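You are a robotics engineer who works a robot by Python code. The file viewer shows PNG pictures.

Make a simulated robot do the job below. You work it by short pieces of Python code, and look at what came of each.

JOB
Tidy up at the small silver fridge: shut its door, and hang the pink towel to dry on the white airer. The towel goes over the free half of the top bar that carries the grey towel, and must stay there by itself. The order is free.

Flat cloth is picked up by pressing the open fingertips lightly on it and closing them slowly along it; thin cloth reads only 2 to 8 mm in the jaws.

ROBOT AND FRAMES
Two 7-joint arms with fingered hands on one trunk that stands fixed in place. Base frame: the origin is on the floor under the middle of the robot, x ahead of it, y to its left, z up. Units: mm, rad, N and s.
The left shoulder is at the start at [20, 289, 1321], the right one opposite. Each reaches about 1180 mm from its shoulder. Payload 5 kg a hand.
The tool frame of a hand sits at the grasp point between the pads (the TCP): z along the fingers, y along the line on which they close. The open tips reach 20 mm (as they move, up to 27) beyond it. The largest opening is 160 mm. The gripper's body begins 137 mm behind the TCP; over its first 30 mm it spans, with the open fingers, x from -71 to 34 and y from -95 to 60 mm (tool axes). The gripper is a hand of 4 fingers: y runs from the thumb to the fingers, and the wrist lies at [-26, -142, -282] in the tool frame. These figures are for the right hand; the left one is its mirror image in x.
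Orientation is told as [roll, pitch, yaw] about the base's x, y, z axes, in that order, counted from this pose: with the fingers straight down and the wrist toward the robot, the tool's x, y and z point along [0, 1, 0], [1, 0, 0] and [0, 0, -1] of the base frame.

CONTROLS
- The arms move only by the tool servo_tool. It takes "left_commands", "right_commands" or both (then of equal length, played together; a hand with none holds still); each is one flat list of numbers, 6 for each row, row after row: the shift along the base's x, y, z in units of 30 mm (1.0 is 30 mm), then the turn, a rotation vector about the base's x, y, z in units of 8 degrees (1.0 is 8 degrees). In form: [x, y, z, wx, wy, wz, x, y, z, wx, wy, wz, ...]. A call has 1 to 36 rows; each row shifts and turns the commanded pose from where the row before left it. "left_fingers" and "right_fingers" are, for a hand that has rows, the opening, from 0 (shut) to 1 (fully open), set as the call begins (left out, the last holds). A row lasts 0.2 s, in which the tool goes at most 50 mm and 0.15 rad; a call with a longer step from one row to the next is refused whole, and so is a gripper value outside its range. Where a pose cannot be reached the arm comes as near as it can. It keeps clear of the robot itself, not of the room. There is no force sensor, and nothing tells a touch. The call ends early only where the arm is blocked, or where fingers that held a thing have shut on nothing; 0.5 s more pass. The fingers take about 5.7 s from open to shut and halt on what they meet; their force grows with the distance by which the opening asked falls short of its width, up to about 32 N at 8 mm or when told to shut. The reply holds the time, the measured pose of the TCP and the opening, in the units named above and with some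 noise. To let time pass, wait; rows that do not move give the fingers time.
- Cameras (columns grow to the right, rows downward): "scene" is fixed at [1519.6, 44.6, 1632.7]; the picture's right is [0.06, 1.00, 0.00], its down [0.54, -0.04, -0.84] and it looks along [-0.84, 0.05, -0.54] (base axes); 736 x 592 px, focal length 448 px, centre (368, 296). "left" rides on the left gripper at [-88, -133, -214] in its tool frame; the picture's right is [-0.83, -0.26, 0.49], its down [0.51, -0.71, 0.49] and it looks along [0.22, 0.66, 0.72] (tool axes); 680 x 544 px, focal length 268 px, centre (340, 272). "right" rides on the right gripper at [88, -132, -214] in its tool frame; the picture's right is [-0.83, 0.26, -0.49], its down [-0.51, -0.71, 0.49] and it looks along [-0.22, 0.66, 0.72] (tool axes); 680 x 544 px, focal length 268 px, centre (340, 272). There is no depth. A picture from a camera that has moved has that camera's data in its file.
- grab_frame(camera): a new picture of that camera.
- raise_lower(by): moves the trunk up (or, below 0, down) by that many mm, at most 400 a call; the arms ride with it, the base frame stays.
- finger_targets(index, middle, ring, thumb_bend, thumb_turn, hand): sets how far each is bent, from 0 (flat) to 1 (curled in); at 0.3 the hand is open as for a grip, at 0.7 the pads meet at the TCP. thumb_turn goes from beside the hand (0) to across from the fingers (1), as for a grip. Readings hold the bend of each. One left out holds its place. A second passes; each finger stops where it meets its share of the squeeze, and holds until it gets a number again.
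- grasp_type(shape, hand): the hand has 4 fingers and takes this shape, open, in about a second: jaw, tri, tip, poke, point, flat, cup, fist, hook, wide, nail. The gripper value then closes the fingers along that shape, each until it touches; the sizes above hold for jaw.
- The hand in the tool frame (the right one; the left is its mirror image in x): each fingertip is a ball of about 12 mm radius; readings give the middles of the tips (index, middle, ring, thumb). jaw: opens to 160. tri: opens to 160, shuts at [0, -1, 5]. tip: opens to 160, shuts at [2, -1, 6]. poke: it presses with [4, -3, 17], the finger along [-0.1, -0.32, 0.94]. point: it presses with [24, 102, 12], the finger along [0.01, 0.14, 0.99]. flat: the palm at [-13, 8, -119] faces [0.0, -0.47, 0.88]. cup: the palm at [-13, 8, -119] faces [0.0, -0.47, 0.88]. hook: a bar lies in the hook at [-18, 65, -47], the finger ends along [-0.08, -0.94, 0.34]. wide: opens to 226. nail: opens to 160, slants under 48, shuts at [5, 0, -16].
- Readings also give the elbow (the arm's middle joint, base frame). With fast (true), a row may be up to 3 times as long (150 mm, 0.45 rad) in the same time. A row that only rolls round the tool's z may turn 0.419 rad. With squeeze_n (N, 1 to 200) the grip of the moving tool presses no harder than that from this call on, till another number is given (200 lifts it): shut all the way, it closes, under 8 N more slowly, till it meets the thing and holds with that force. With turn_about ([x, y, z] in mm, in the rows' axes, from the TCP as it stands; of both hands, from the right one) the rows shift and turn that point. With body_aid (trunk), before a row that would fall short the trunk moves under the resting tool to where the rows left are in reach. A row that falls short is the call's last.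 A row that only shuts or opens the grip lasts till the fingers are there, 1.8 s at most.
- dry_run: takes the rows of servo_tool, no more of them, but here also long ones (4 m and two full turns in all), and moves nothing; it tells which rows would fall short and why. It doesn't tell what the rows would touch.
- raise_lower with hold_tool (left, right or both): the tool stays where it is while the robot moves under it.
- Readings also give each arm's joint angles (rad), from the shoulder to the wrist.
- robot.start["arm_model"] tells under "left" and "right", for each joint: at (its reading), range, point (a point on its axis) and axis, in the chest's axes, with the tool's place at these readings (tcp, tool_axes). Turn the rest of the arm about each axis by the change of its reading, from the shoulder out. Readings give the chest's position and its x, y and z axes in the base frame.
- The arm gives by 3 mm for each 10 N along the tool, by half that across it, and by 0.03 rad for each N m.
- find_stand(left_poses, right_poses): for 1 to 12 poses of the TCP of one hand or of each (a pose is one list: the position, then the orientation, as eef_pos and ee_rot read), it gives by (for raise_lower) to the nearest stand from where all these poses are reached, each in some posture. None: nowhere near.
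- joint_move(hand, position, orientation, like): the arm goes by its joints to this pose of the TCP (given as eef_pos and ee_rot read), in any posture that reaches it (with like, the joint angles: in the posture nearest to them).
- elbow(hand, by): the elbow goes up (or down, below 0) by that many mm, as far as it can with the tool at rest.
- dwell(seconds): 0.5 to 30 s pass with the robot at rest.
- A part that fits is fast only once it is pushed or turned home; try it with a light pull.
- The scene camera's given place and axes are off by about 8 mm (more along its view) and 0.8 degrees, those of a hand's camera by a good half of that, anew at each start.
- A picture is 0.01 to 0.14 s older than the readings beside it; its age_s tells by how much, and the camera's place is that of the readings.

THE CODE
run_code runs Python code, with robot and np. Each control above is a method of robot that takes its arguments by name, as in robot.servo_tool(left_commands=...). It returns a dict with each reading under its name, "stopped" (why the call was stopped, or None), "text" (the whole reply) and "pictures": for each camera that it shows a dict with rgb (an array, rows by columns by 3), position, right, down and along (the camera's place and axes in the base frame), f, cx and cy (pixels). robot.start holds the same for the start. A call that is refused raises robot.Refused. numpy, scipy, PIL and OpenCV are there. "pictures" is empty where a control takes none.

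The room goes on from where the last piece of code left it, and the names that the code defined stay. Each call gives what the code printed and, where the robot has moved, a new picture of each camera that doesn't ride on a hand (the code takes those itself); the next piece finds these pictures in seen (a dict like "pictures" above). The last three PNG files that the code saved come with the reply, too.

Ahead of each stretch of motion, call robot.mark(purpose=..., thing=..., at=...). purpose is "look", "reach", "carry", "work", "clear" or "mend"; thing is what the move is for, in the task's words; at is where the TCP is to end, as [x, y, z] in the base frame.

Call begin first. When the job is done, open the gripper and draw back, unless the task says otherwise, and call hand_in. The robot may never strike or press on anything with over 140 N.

Request:
begin()

```text
The code runs in /workdir/runs/start0.
time_s: 0.0
left_eef_pos: [516.3, 551.6, 1207.4]
left_ee_rot: [-0.002, 0.002, 0.002]
left_grip_width: 159.6
left_shape: jaw
left_bend: [0.3, 0.3, 0.3, 0.3, 0.97]
left_fingertips: [[-11.6, 91.3, 4.6], [19.0, 92.2, 5.3], [48.0, 92.6, -0.3], [0.3, -93.5, 3.3]]
left_joint angles: [2.756, -0.103, -0.892, 2.128, -1.801, 0.806, 1.398]
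left_elbow: [209.1, 269.6, 1726.4]
right_eef_pos: [661.6, 21.1, 1207.0]
right_ee_rot: [-0.001, -0.001, 0.0]
right_grip_width: 159.7
right_shape: jaw
right_bend: [0.3, 0.3, 0.3, 0.3, 0.97]
right_fingertips: [[10.6, 90.8, 4.9], [-18.9, 91.9, 5.8], [-47.7, 93.2, 0.0], [-0.2, -93.9, 2.7]]
right_joint angles: [2.48, 0.152, 0.885, 1.792, 1.721, 0.897, -1.642]
right_elbow: [314.6, -333.2, 1659.3]
trunk travel left (down, up): [-323.0, 367.0]
chest position: [8.3, 4.2, 1321.0]
chest axes: [[1.0, 0.0, -0.0065], [0.0, 1.0, -0.0022], [0.0065, 0.0022, 1.0]]
at 0 s; pictures: scene
```

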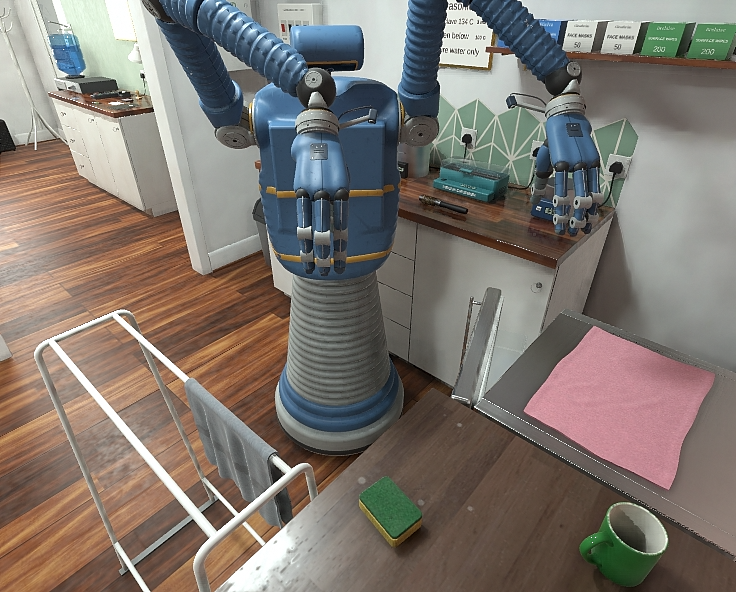

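```python
import numpy as np, cv2
from PIL import Image
print(robot.start.keys())
print(robot.start['arm_model'])
P={}
for c in ['scene','left','right']:
    r=robot.grab_frame(camera=c)
    p=r['pictures'][c]; P[c]=p
    print(c,{k:v for k,v in p.items() if k!='rgb'})
    Image.fromarray(p['rgb']).resize((p['rgb'].shape[1]*2,p['rgb'].shape[0]*2),Image.LANCZOS).save(f'{c}0.png')
print(r['text'])
```

```text
dict_keys(['stopped', 'text', 'time_s', 'left_eef_pos', 'left_ee_rot', 'left_grip_width', 'left_shape', 'left_bend', 'left_fingertips', 'left_joint angles', 'left_elbow', 'right_eef_pos', 'right_ee_rot', 'right_grip_width', 'right_shape', 'right_bend', 'right_fingertips', 'right_joint angles', 'right_elbow', 'trunk travel left (down, up)', 'chest position', 'chest axes', 'pictures', 'arm_model'])
{'left': {'at': [2.75535, -0.10245, -0.89256, 2.12773, -1.80101, 0.80634, 1.39766], 'range': [[-1.15192, 2.96706], [-0.40143, 2.56563], [-2.56563, 2.56563], [0.03491, 2.51327], [-2.86234, 2.86234], [-2.00713, 2.00713], [-3.00197, 3.00197]], 'point': [[11.5, 205.4, 1.5], [11.5, 286.2, 1.6], [61.0, 272.2, 125.5], [197.6, 266.5, 409.2], [262.6, 371.8, 351.4], [353.7, 571.9, 176.9], [387.4, 572.0, 133.4]], 'axis': [[0.0, -1.0, -0.0022], [-0.9287, -0.0008, 0.3708], [-0.3689, 0.1042, -0.9236], [-0.6994, 0.6234, 0.3496], [-0.3247, -0.7129, 0.6216], [-0.7795, -0.1704, -0.6027], [-0.6113, -0.0024, 0.7914]], 'slides': [False, False, False, False, False, False, False], 'tcp': [499.5, 546.3, -103.4], 'tool_axes': [[0.0, 1.0, 0.003], [0.9999, 0.0, 0.012], [0.012, 0.003, -0.9999]]}, 'right': {'at': [2.47976, 0.15184, 0.88558, 1.79315, 1.72124, 0.89675, -1.64253], 'range': [[-1.15192, 2.96706], [-0.40143, 2.56563], [-2.56563, 2.56563], [0.03491, 2.51327], [-2.86234, 2.86234], [-2.00713, 2.00713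], [-3.00197, 3.00197]], 'point': [[11.5, -211.1, 0.6], [11.5, -291.9, 0.4], [92.3, -312.4, 105.5], [300.8, -333.8, 340.6], [381.8, -229.9, 304.5], [501.4, -10.7, 176.3], [535.0, -10.6, 132.8]], 'axis': [[0.0, -1.0, -0.0022], [0.7928, 0.0013, -0.6095], [0.6025, -0.1529, 0.7833], [-0.5555, 0.6244, 0.5491], [0.4261, 0.7809, -0.4568], [-0.7892, 0.074, -0.6097], [0.6115, 0.0027, -0.7912]], 'slides': [False, False, False, False, False, False, False], 'tcp': [647.3, 16.6, -103.8], 'tool_axes': [[0.0001, 1.0, 0.0035], [0.9999, -0.0002, 0.0122], [0.0122, 0.0035, -0.9999]]}}
scene {'position': array([1519.6,   44.6, 1632.7]), 'right': array([0.0648, 0.9979, 0.    ]), 'down': array([ 0.5408, -0.0351, -0.8404]), 'along': array([-0.8386,  0.0545, -0.542 ]), 'f': 447.9, 'cx': 368.0, 'cy': 296.0, 'age_s': 0.066}
left {'position': array([ 382.9,  463.6, 1422.1]), 'right': array([-0.259 , -0.8356, -0.4846]), 'down': array([-0.7095,  0.505 , -0.4916]), 'along': array([ 0.6554,  0.2165, -0.7235]), 'f': 268.1, 'cx': 340.0, 'cy': 272.0, 'age_s': 0.053}
right {'position': array([ 529.9,  110.4, 1421.3]), 'right': array([ 0.2582, -0.8348,  0.4863]), 'down': array([-0.7096, -0.5054, -0.491 ]), 'along': array([ 0.6556, -0.2183, -0.7228]), 'f': 268.1, 'cx': 340.0, 'cy': 272.0, 'age_s': 0.047}
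taken
at 0 s; pictures: scene0.png, left0.png, right0.png
```

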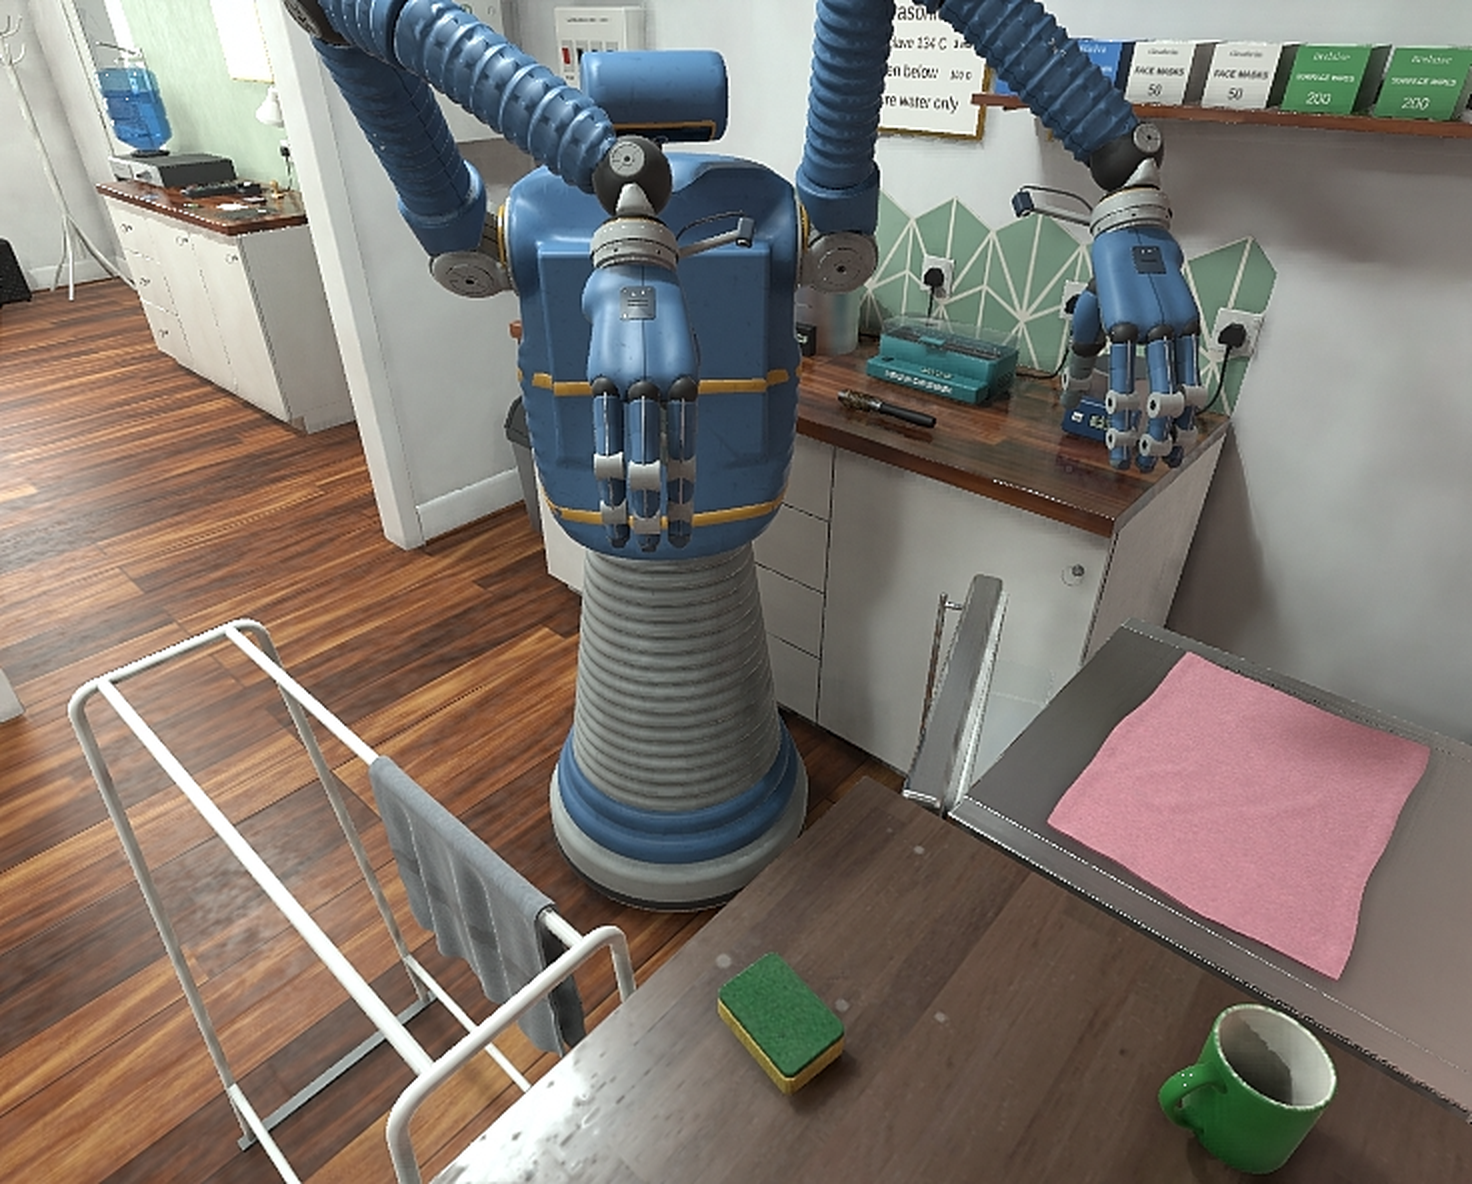

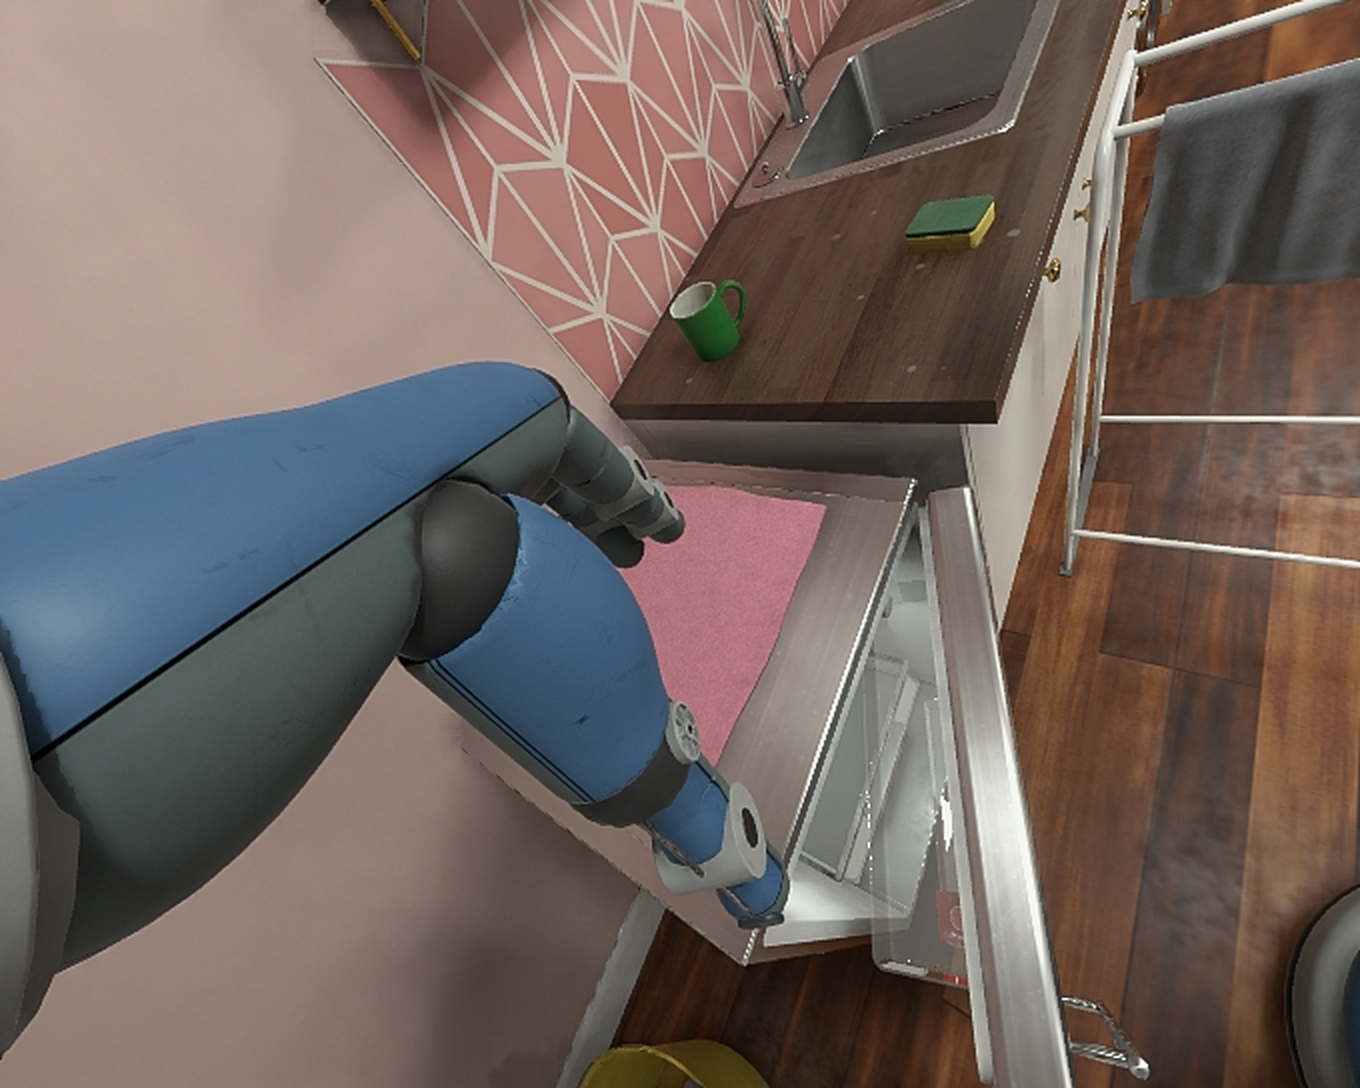

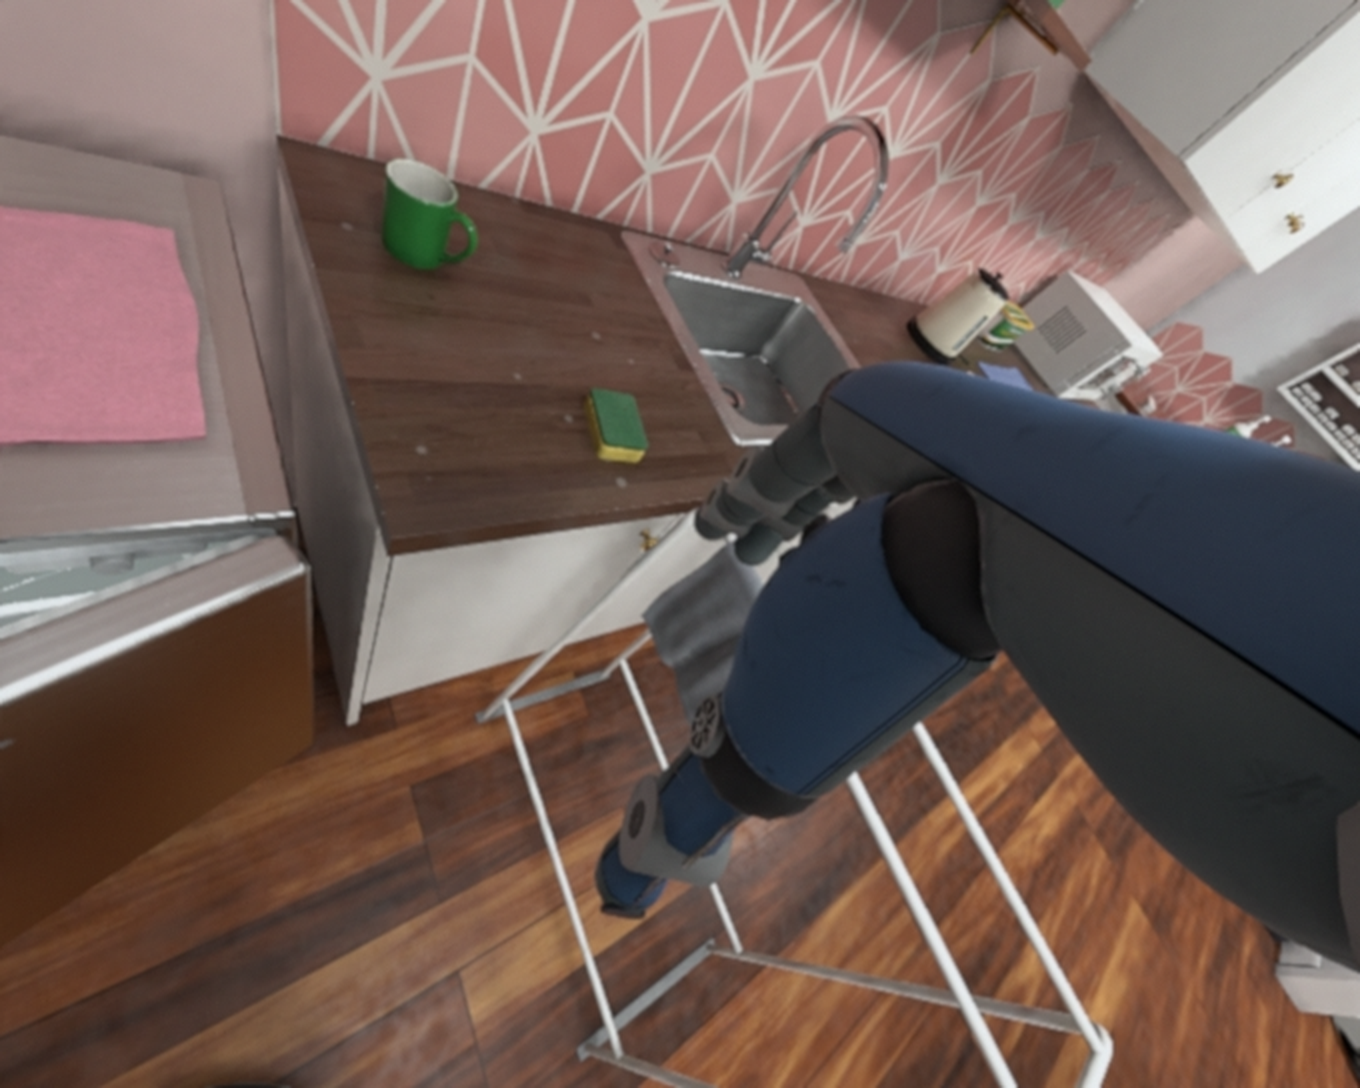

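```python
def ray(p,u,v):
    d=np.array(p['along'])+np.array(p['right'])*(u-p['cx'])/p['f']+np.array(p['down'])*(v-p['cy'])/p['f']
    return np.array(p['position'],float),d/np.linalg.norm(d)
def tri(obs):
    A=np.zeros((3,3));b=np.zeros(3);R=[]
    for p,u,v in obs:
        o,d=ray(p,u,v);M=np.eye(3)-np.outer(d,d);A+=M;b+=M@o;R.append((o,M))
    X=np.linalg.solve(A,b)
    return X,[round(float(np.linalg.norm(M@(X-o))),1) for o,M in R]
def onz(p,u,v,z):
    o,d=ray(p,u,v);return o+d*(z-o[2])/d[2]
def proj(p,X):
    X=np.asarray(X,float)-p['position'];z=X@p['along']
    return np.stack([p['cx']+p['f']*(X@p['right'])/z,p['cy']+p['f']*(X@p['down'])/z],-1)
def crop(p,x0,y0,x1,y1,s,name,step=20,pts=None):
    im=cv2.resize(np.ascontiguousarray(p['rgb'][y0:y1,x0:x1]),None,fx=s,fy=s,interpolation=cv2.INTER_CUBIC)
    for x in range((x0//step+1)*step,x1,step):
        X=int((x-x0)*s); cv2.line(im,(X,0),(X,8),(255,255,0),1); cv2.putText(im,str(x),(X-12,20),0,0.4,(255,255,0),1)
        for y in range((y0//step+1)*step,y1,step):
            cv2.circle(im,(X,int((y-y0)*s)),1,(0,255,255),-1)
    for y in range((y0//step+1)*step,y1,step):
        Y=int((y-y0)*s); cv2.line(im,(0,Y),(8,Y),(255,255,0),1); cv2.putText(im,str(y),(10,Y+4),0,0.4,(255,255,0),1)
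    if pts is not None:
        for q in pts:
            cv2.circle(im,(int((q[0]-x0)*s),int((q[1]-y0)*s)),3,(255,0,0),1)
    Image.fromarray(im).save(name)
np.set_printoptions(precision=1,suppress=True)
S,L,R=P['scene'],P['left'],P['right']
def T(name,**k):
    obs=[({'s':S,'l':L,'r':R}[c],uv[0]/2,uv[1]/2) for c,uv in k.items()]
    X,e=tri(obs);print(name,X,e);return X
T('towel near hinge',s=(1047,822),l=(826,505),r=(205,436))
T('towel back right',s=(1338,979),r=(172,229))
T('fridge front corner hinge',s=(950,815),l=(916,480),r=(294,515))
T('counter corner',s=(864,777),l=(997,403),r=(388,541))
T('airer bar end',s=(590,948),l=(1114,132))
T('grey towel end',s=(550,905),l=(1167,108))
T('bar end far',s=(228,628),r=(1020,1110))
T('fridge front left corner',s=(1128,620),l=(746,963))
T('handle top',s=(944,597),l=(1142,1072))
T('door hinge outer top',s=(905,793),l=(968,490),r=(306,567))
crop(S,430,260,736,520,5,'a.png')
crop(S,20,290,340,592,4,'b.png')
crop(L,300,200,600,544,4,'c.png')
```

```text
towel near hinge [827.9 438.1 860.2] [6.0, 10.2, 5.0]
towel back right [1043.1  648.1  865.6] [1.5, 1.5]
fridge front corner hinge [800.7 332.8 850.1] [7.9, 11.4, 5.9]
counter corner [792.2 231.4 910.5] [5.6, 10.6, 6.5]
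airer bar end [1015.7  -62.3  949.4] [13.3, 13.3]
grey towel end [980.5 -96.2 962.7] [9.7, 9.7]
bar end far [ 562.  -524.5  974.9] [13.0, 13.0]
fridge front left corner [418.4 720.3 843. ] [4.3, 4.3]
handle top [285.5 467.6 812.6] [6.8, 6.8]
door hinge outer top [758.1 292.3 843.7] [5.8, 11.0, 8.5]
at 0 s; pictures: a.png, b.png, c.png
```

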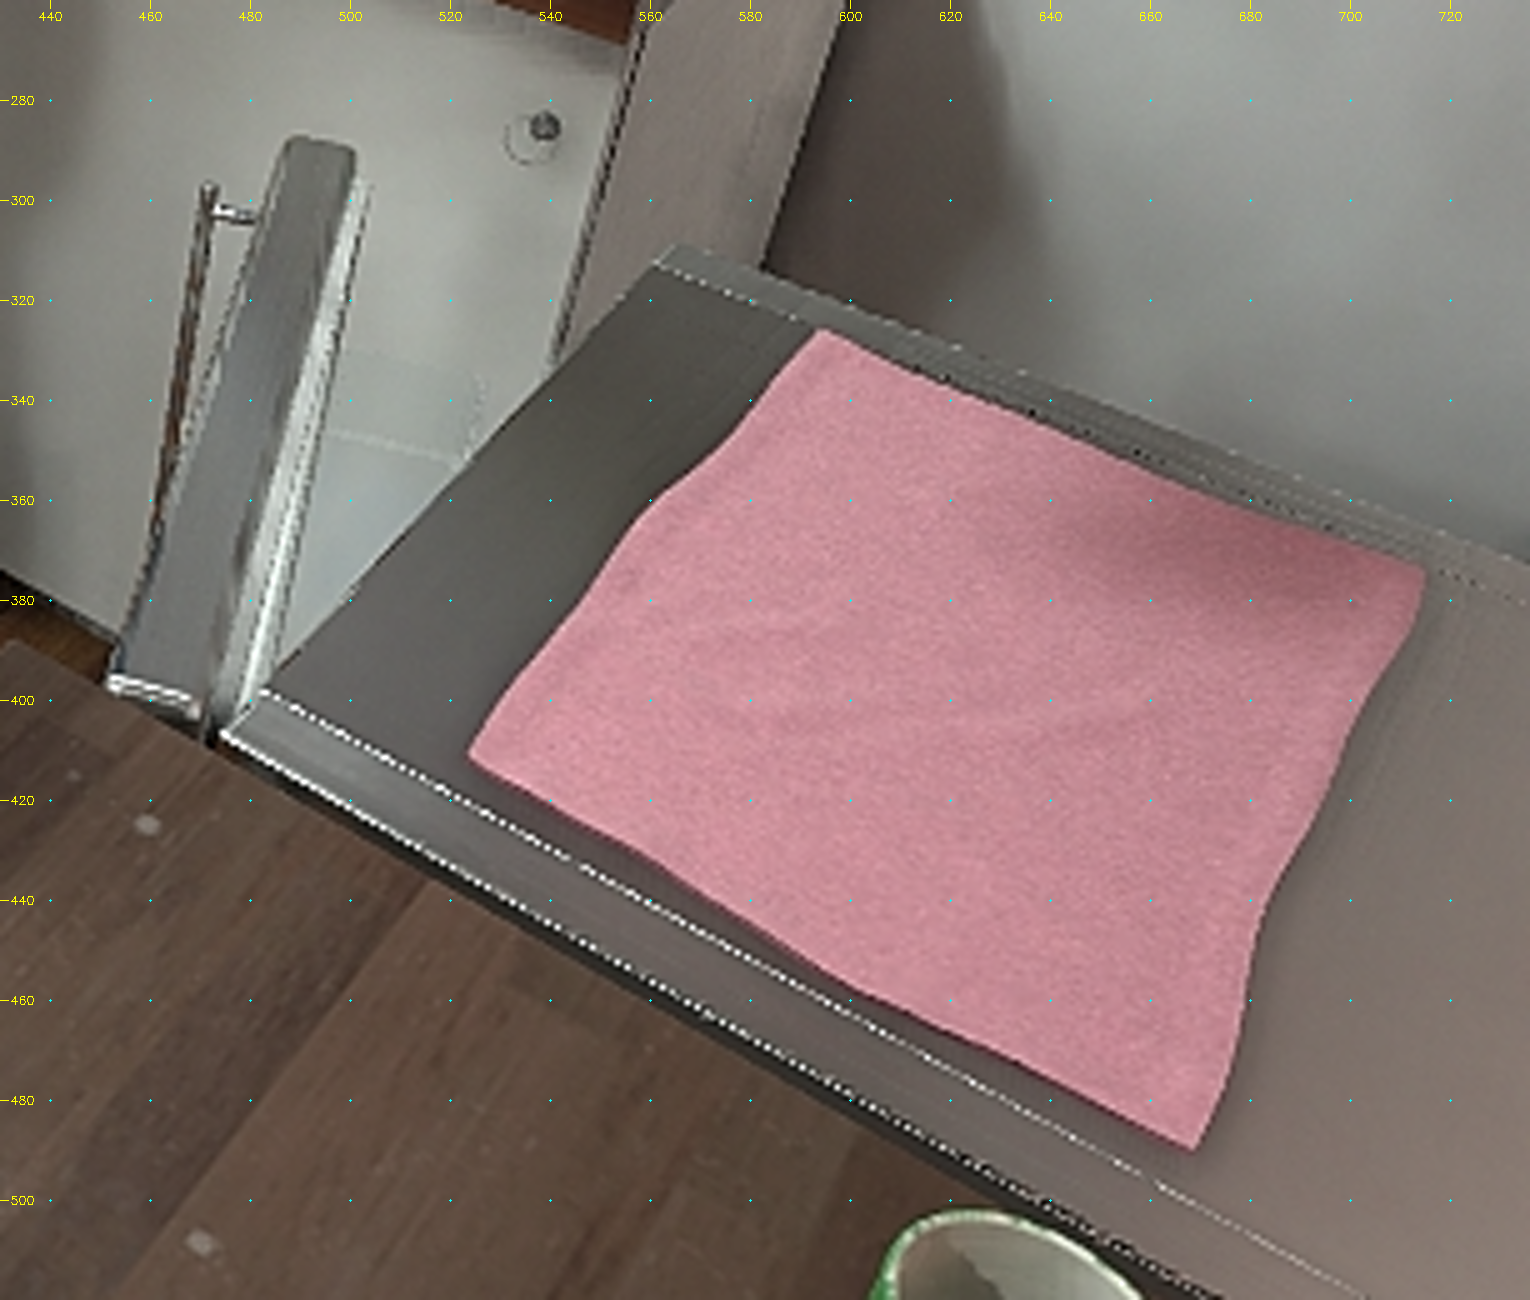

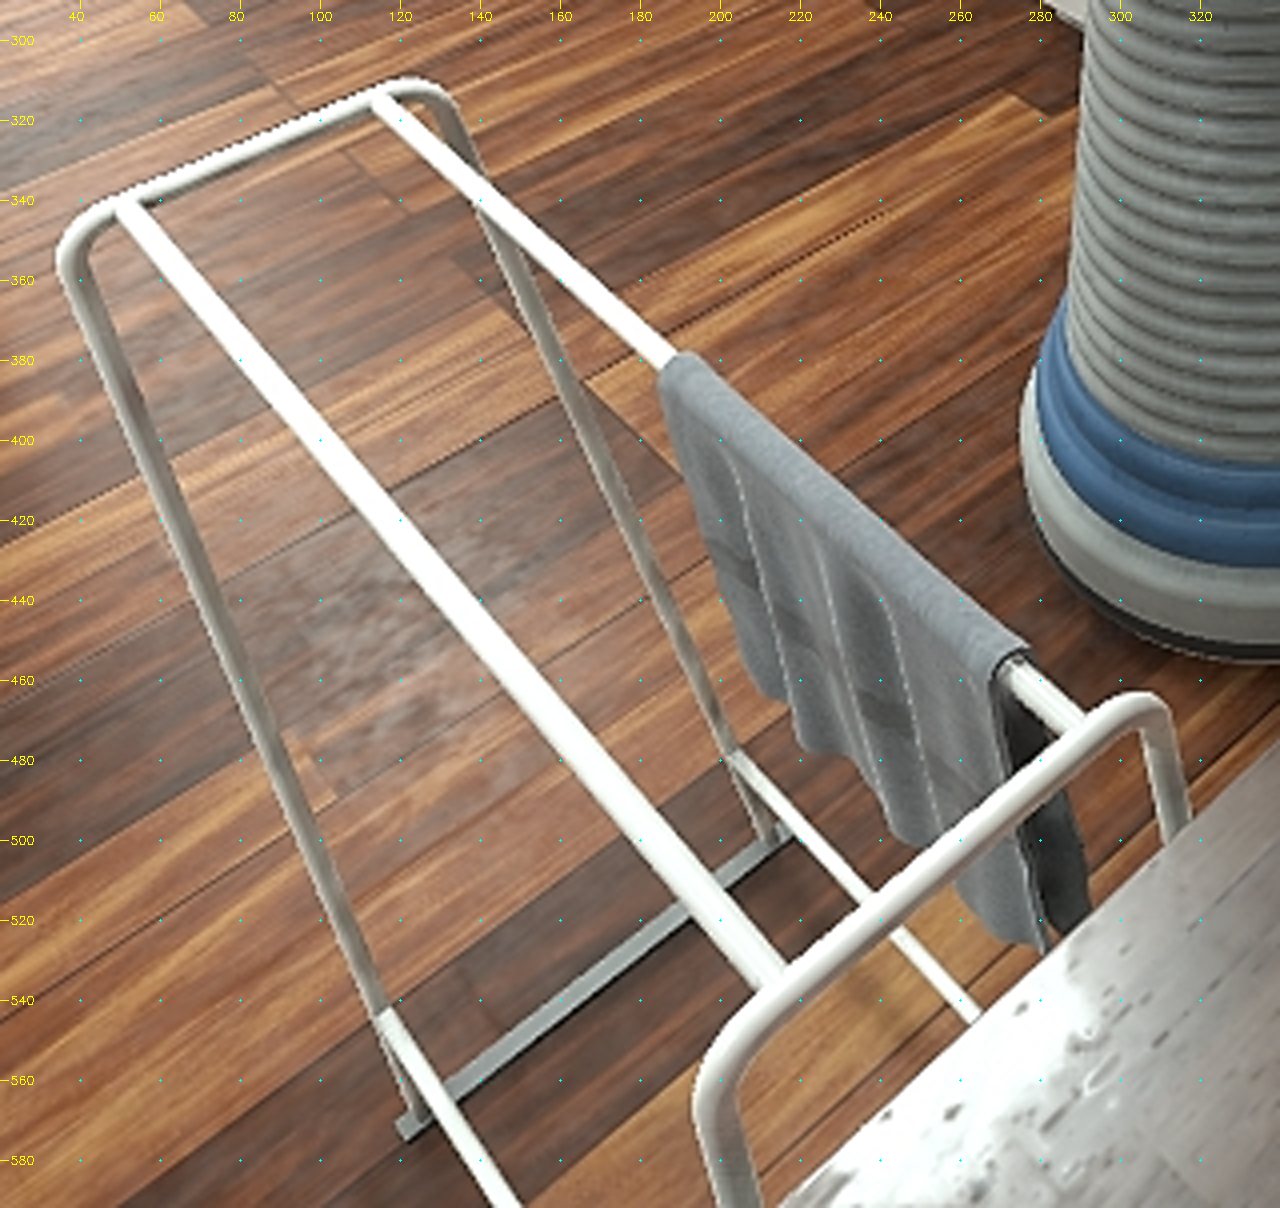

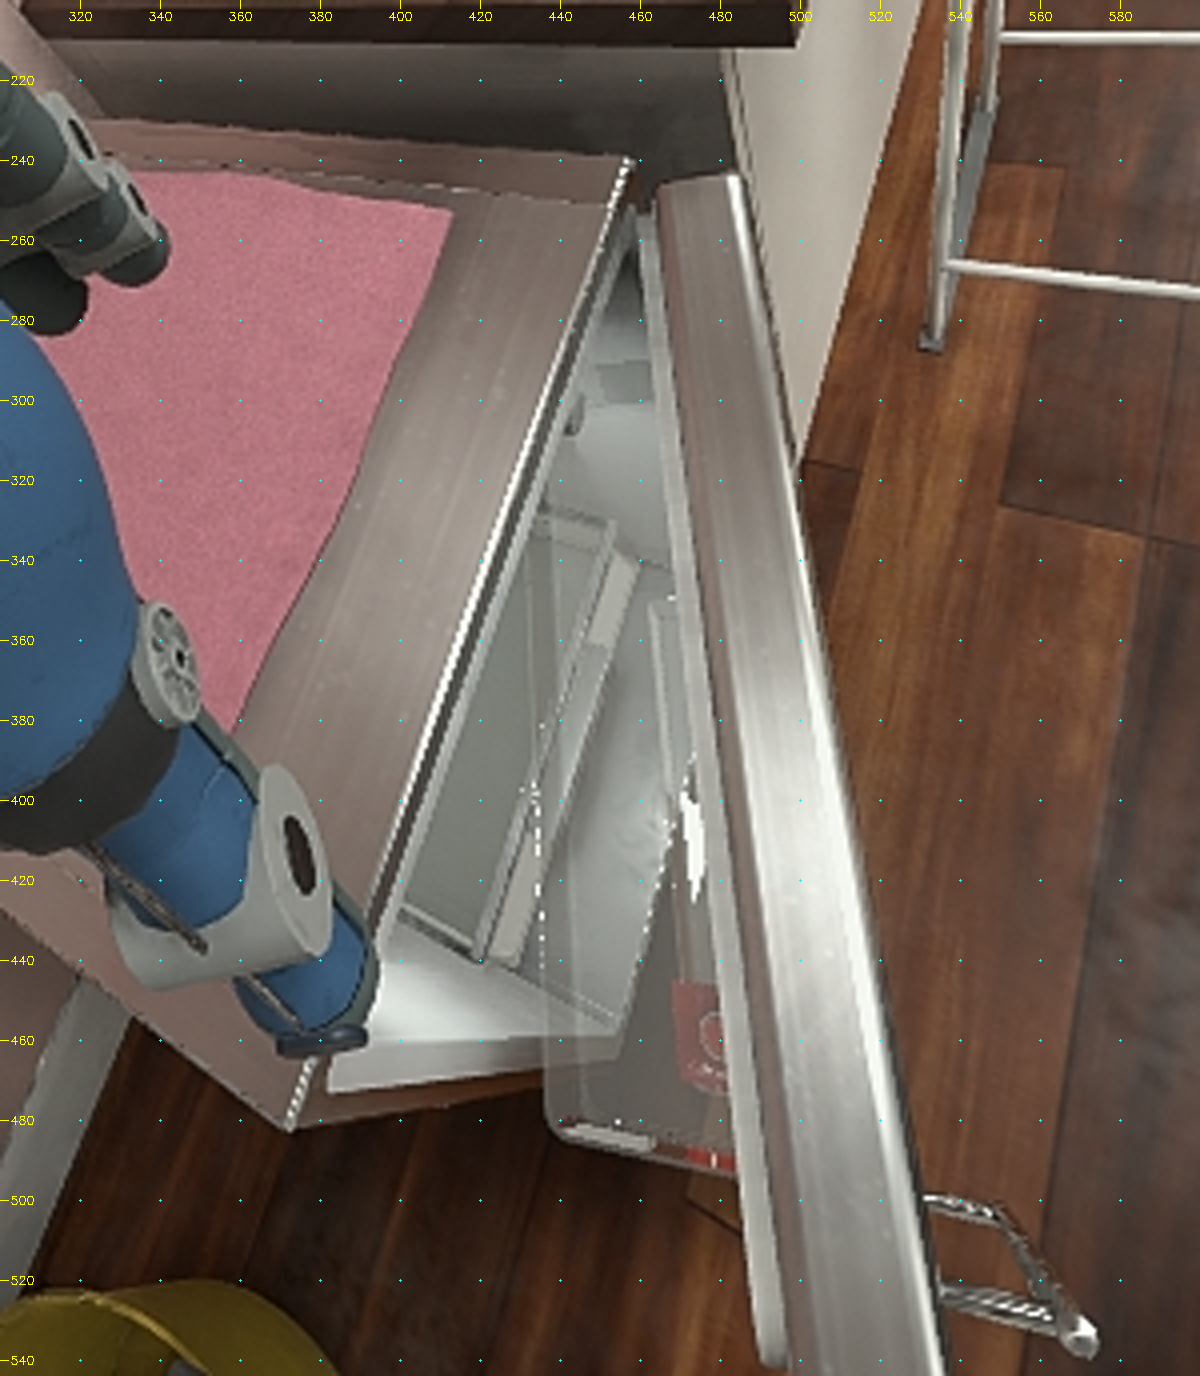

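```python
crop(R,0,60,340,380,4,'a.png')
crop(R,220,260,580,544,4,'b.png')
crop(L,300,0,680,300,4,'c.png')
```

```text
at 0 s; pictures: a.png, b.png, c.png
```

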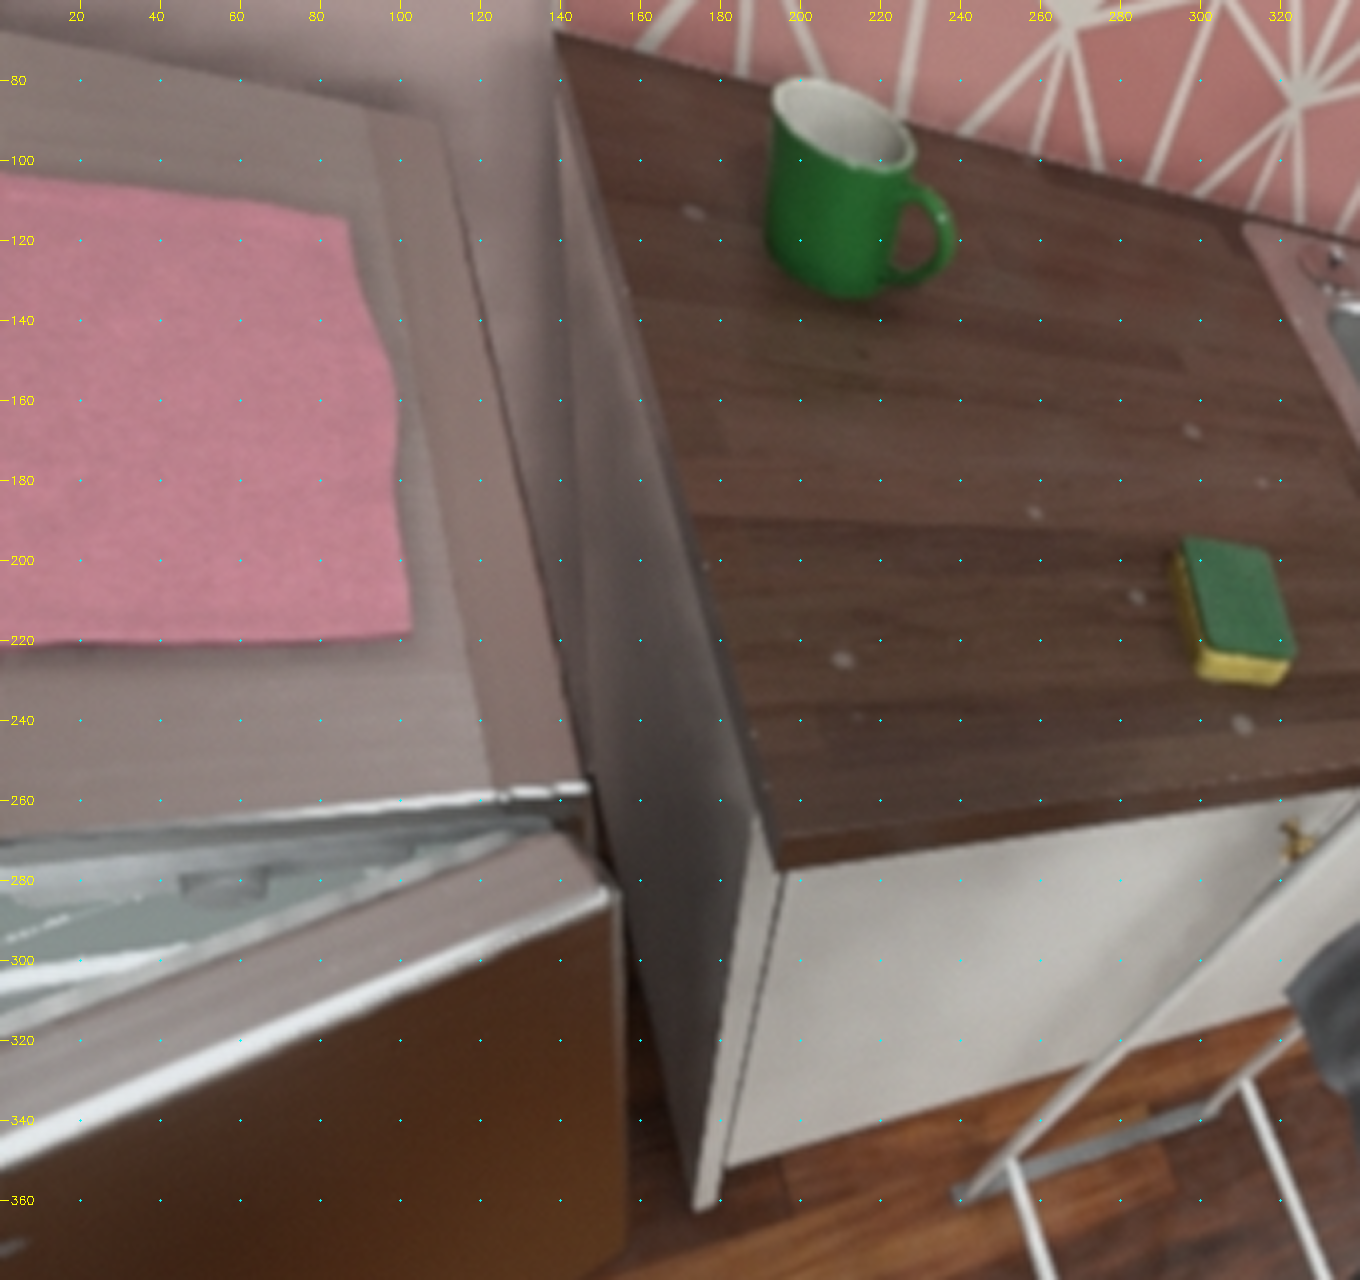

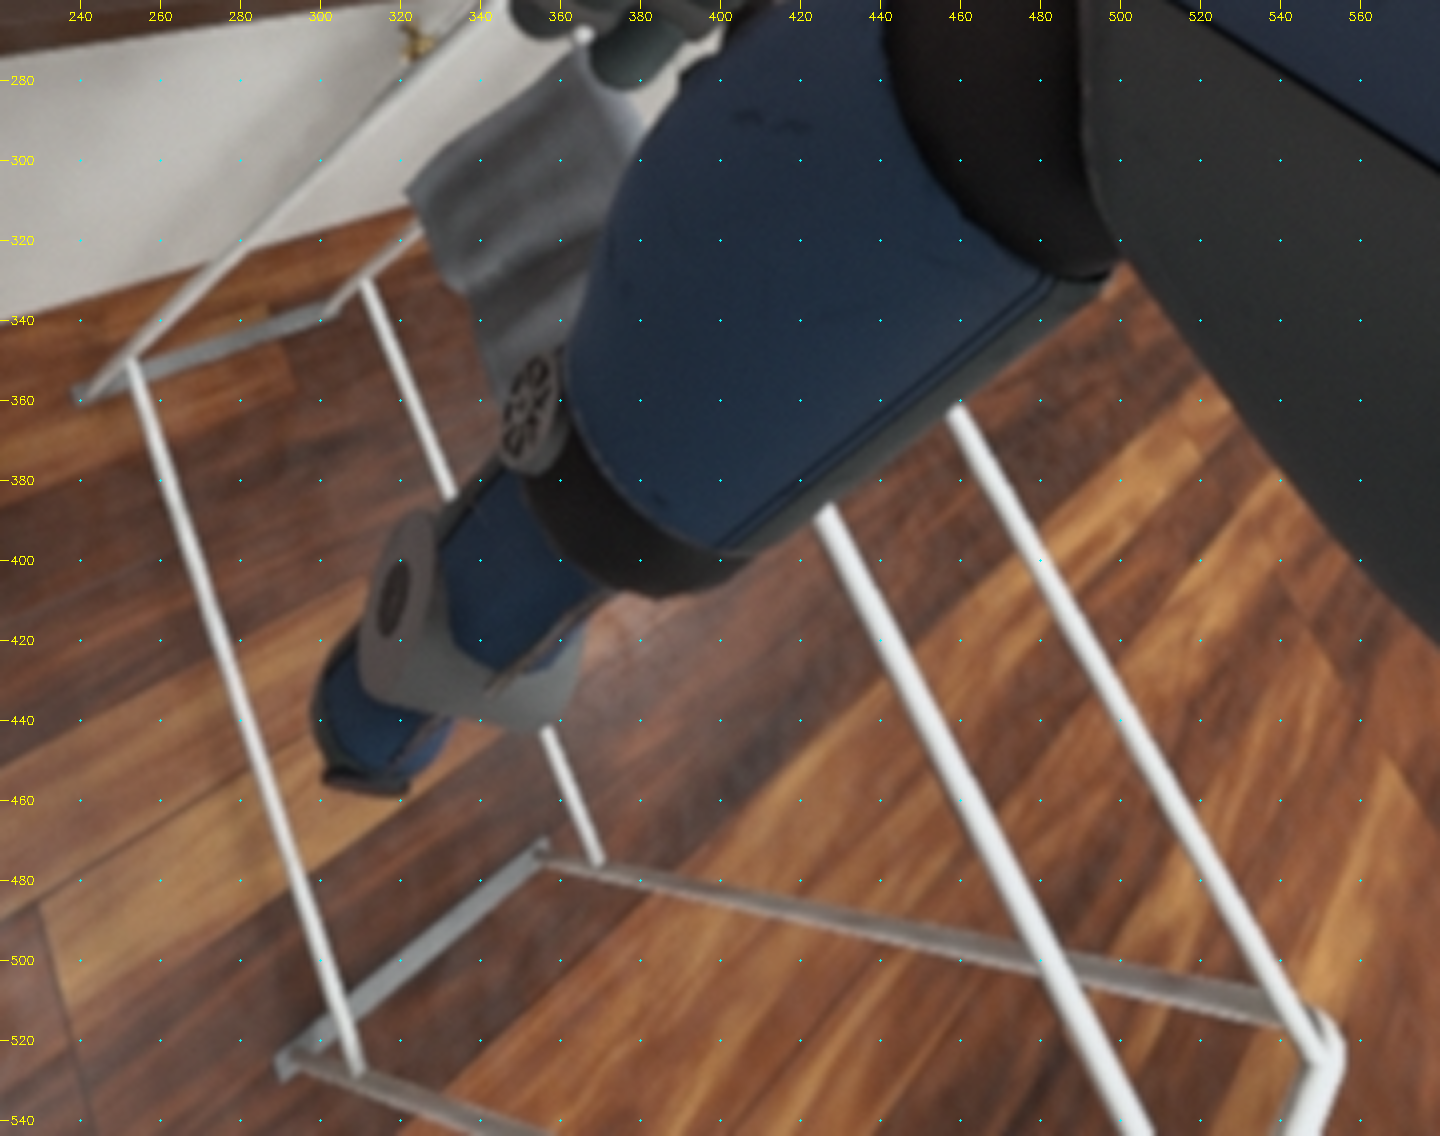

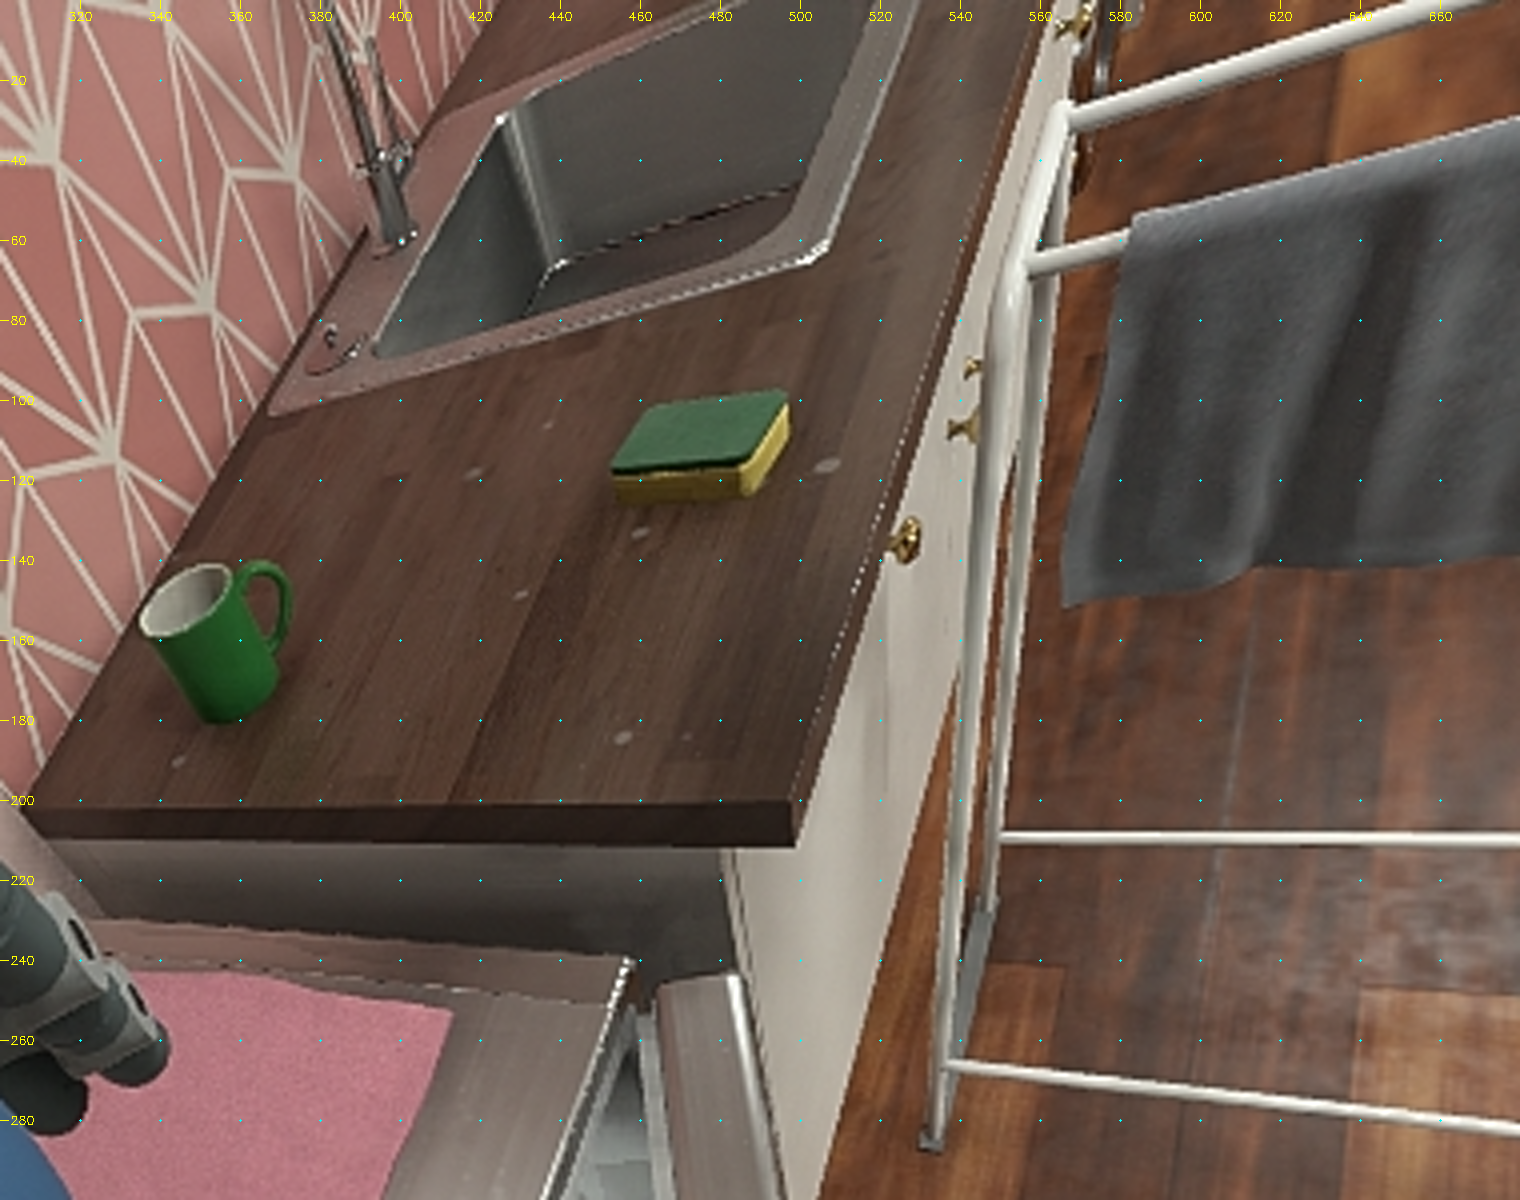

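```python
from scipy.spatial.transform import Rotation as Rot
R0=np.array([[0,1,0],[1,0,0],[0,0,-1]],float).T
def Rtool(rpy): return Rot.from_euler('xyz',rpy).as_matrix()@R0
def tips(st,h): return np.array(st[h+'_eef_pos'])+np.array(st[h+'_fingertips'])@Rtool(st[h+'_ee_rot']).T
st=robot.start
tl,tr=tips(st,'left'),tips(st,'right')
print(proj(S,tl),proj(S,tr),proj(L,tl),proj(R,tr))
crop(S,330,380,700,592,4,'a.png')
crop(S,270,170,370,290,10,'b.png',10,proj(S,tr))
crop(S,520,140,620,250,10,'c.png',10,proj(S,tl))
```

```text
[[558.3 230.8]
 [571.4 230.9]
 [584.4 228.4]
 [533.2 200.7]] [[336.  269.1]
 [320.9 270.2]
 [305.8 268.4]
 [330.9 229. ]] [[326.8 261.3]
 [306.5 273.9]
 [285.  283.3]
 [368.6 435. ]] [[353.8 263.2]
 [373.5 275.3]
 [395.1 283.9]
 [311.9 438.5]]
at 0 s; pictures: a.png, b.png, c.png
```

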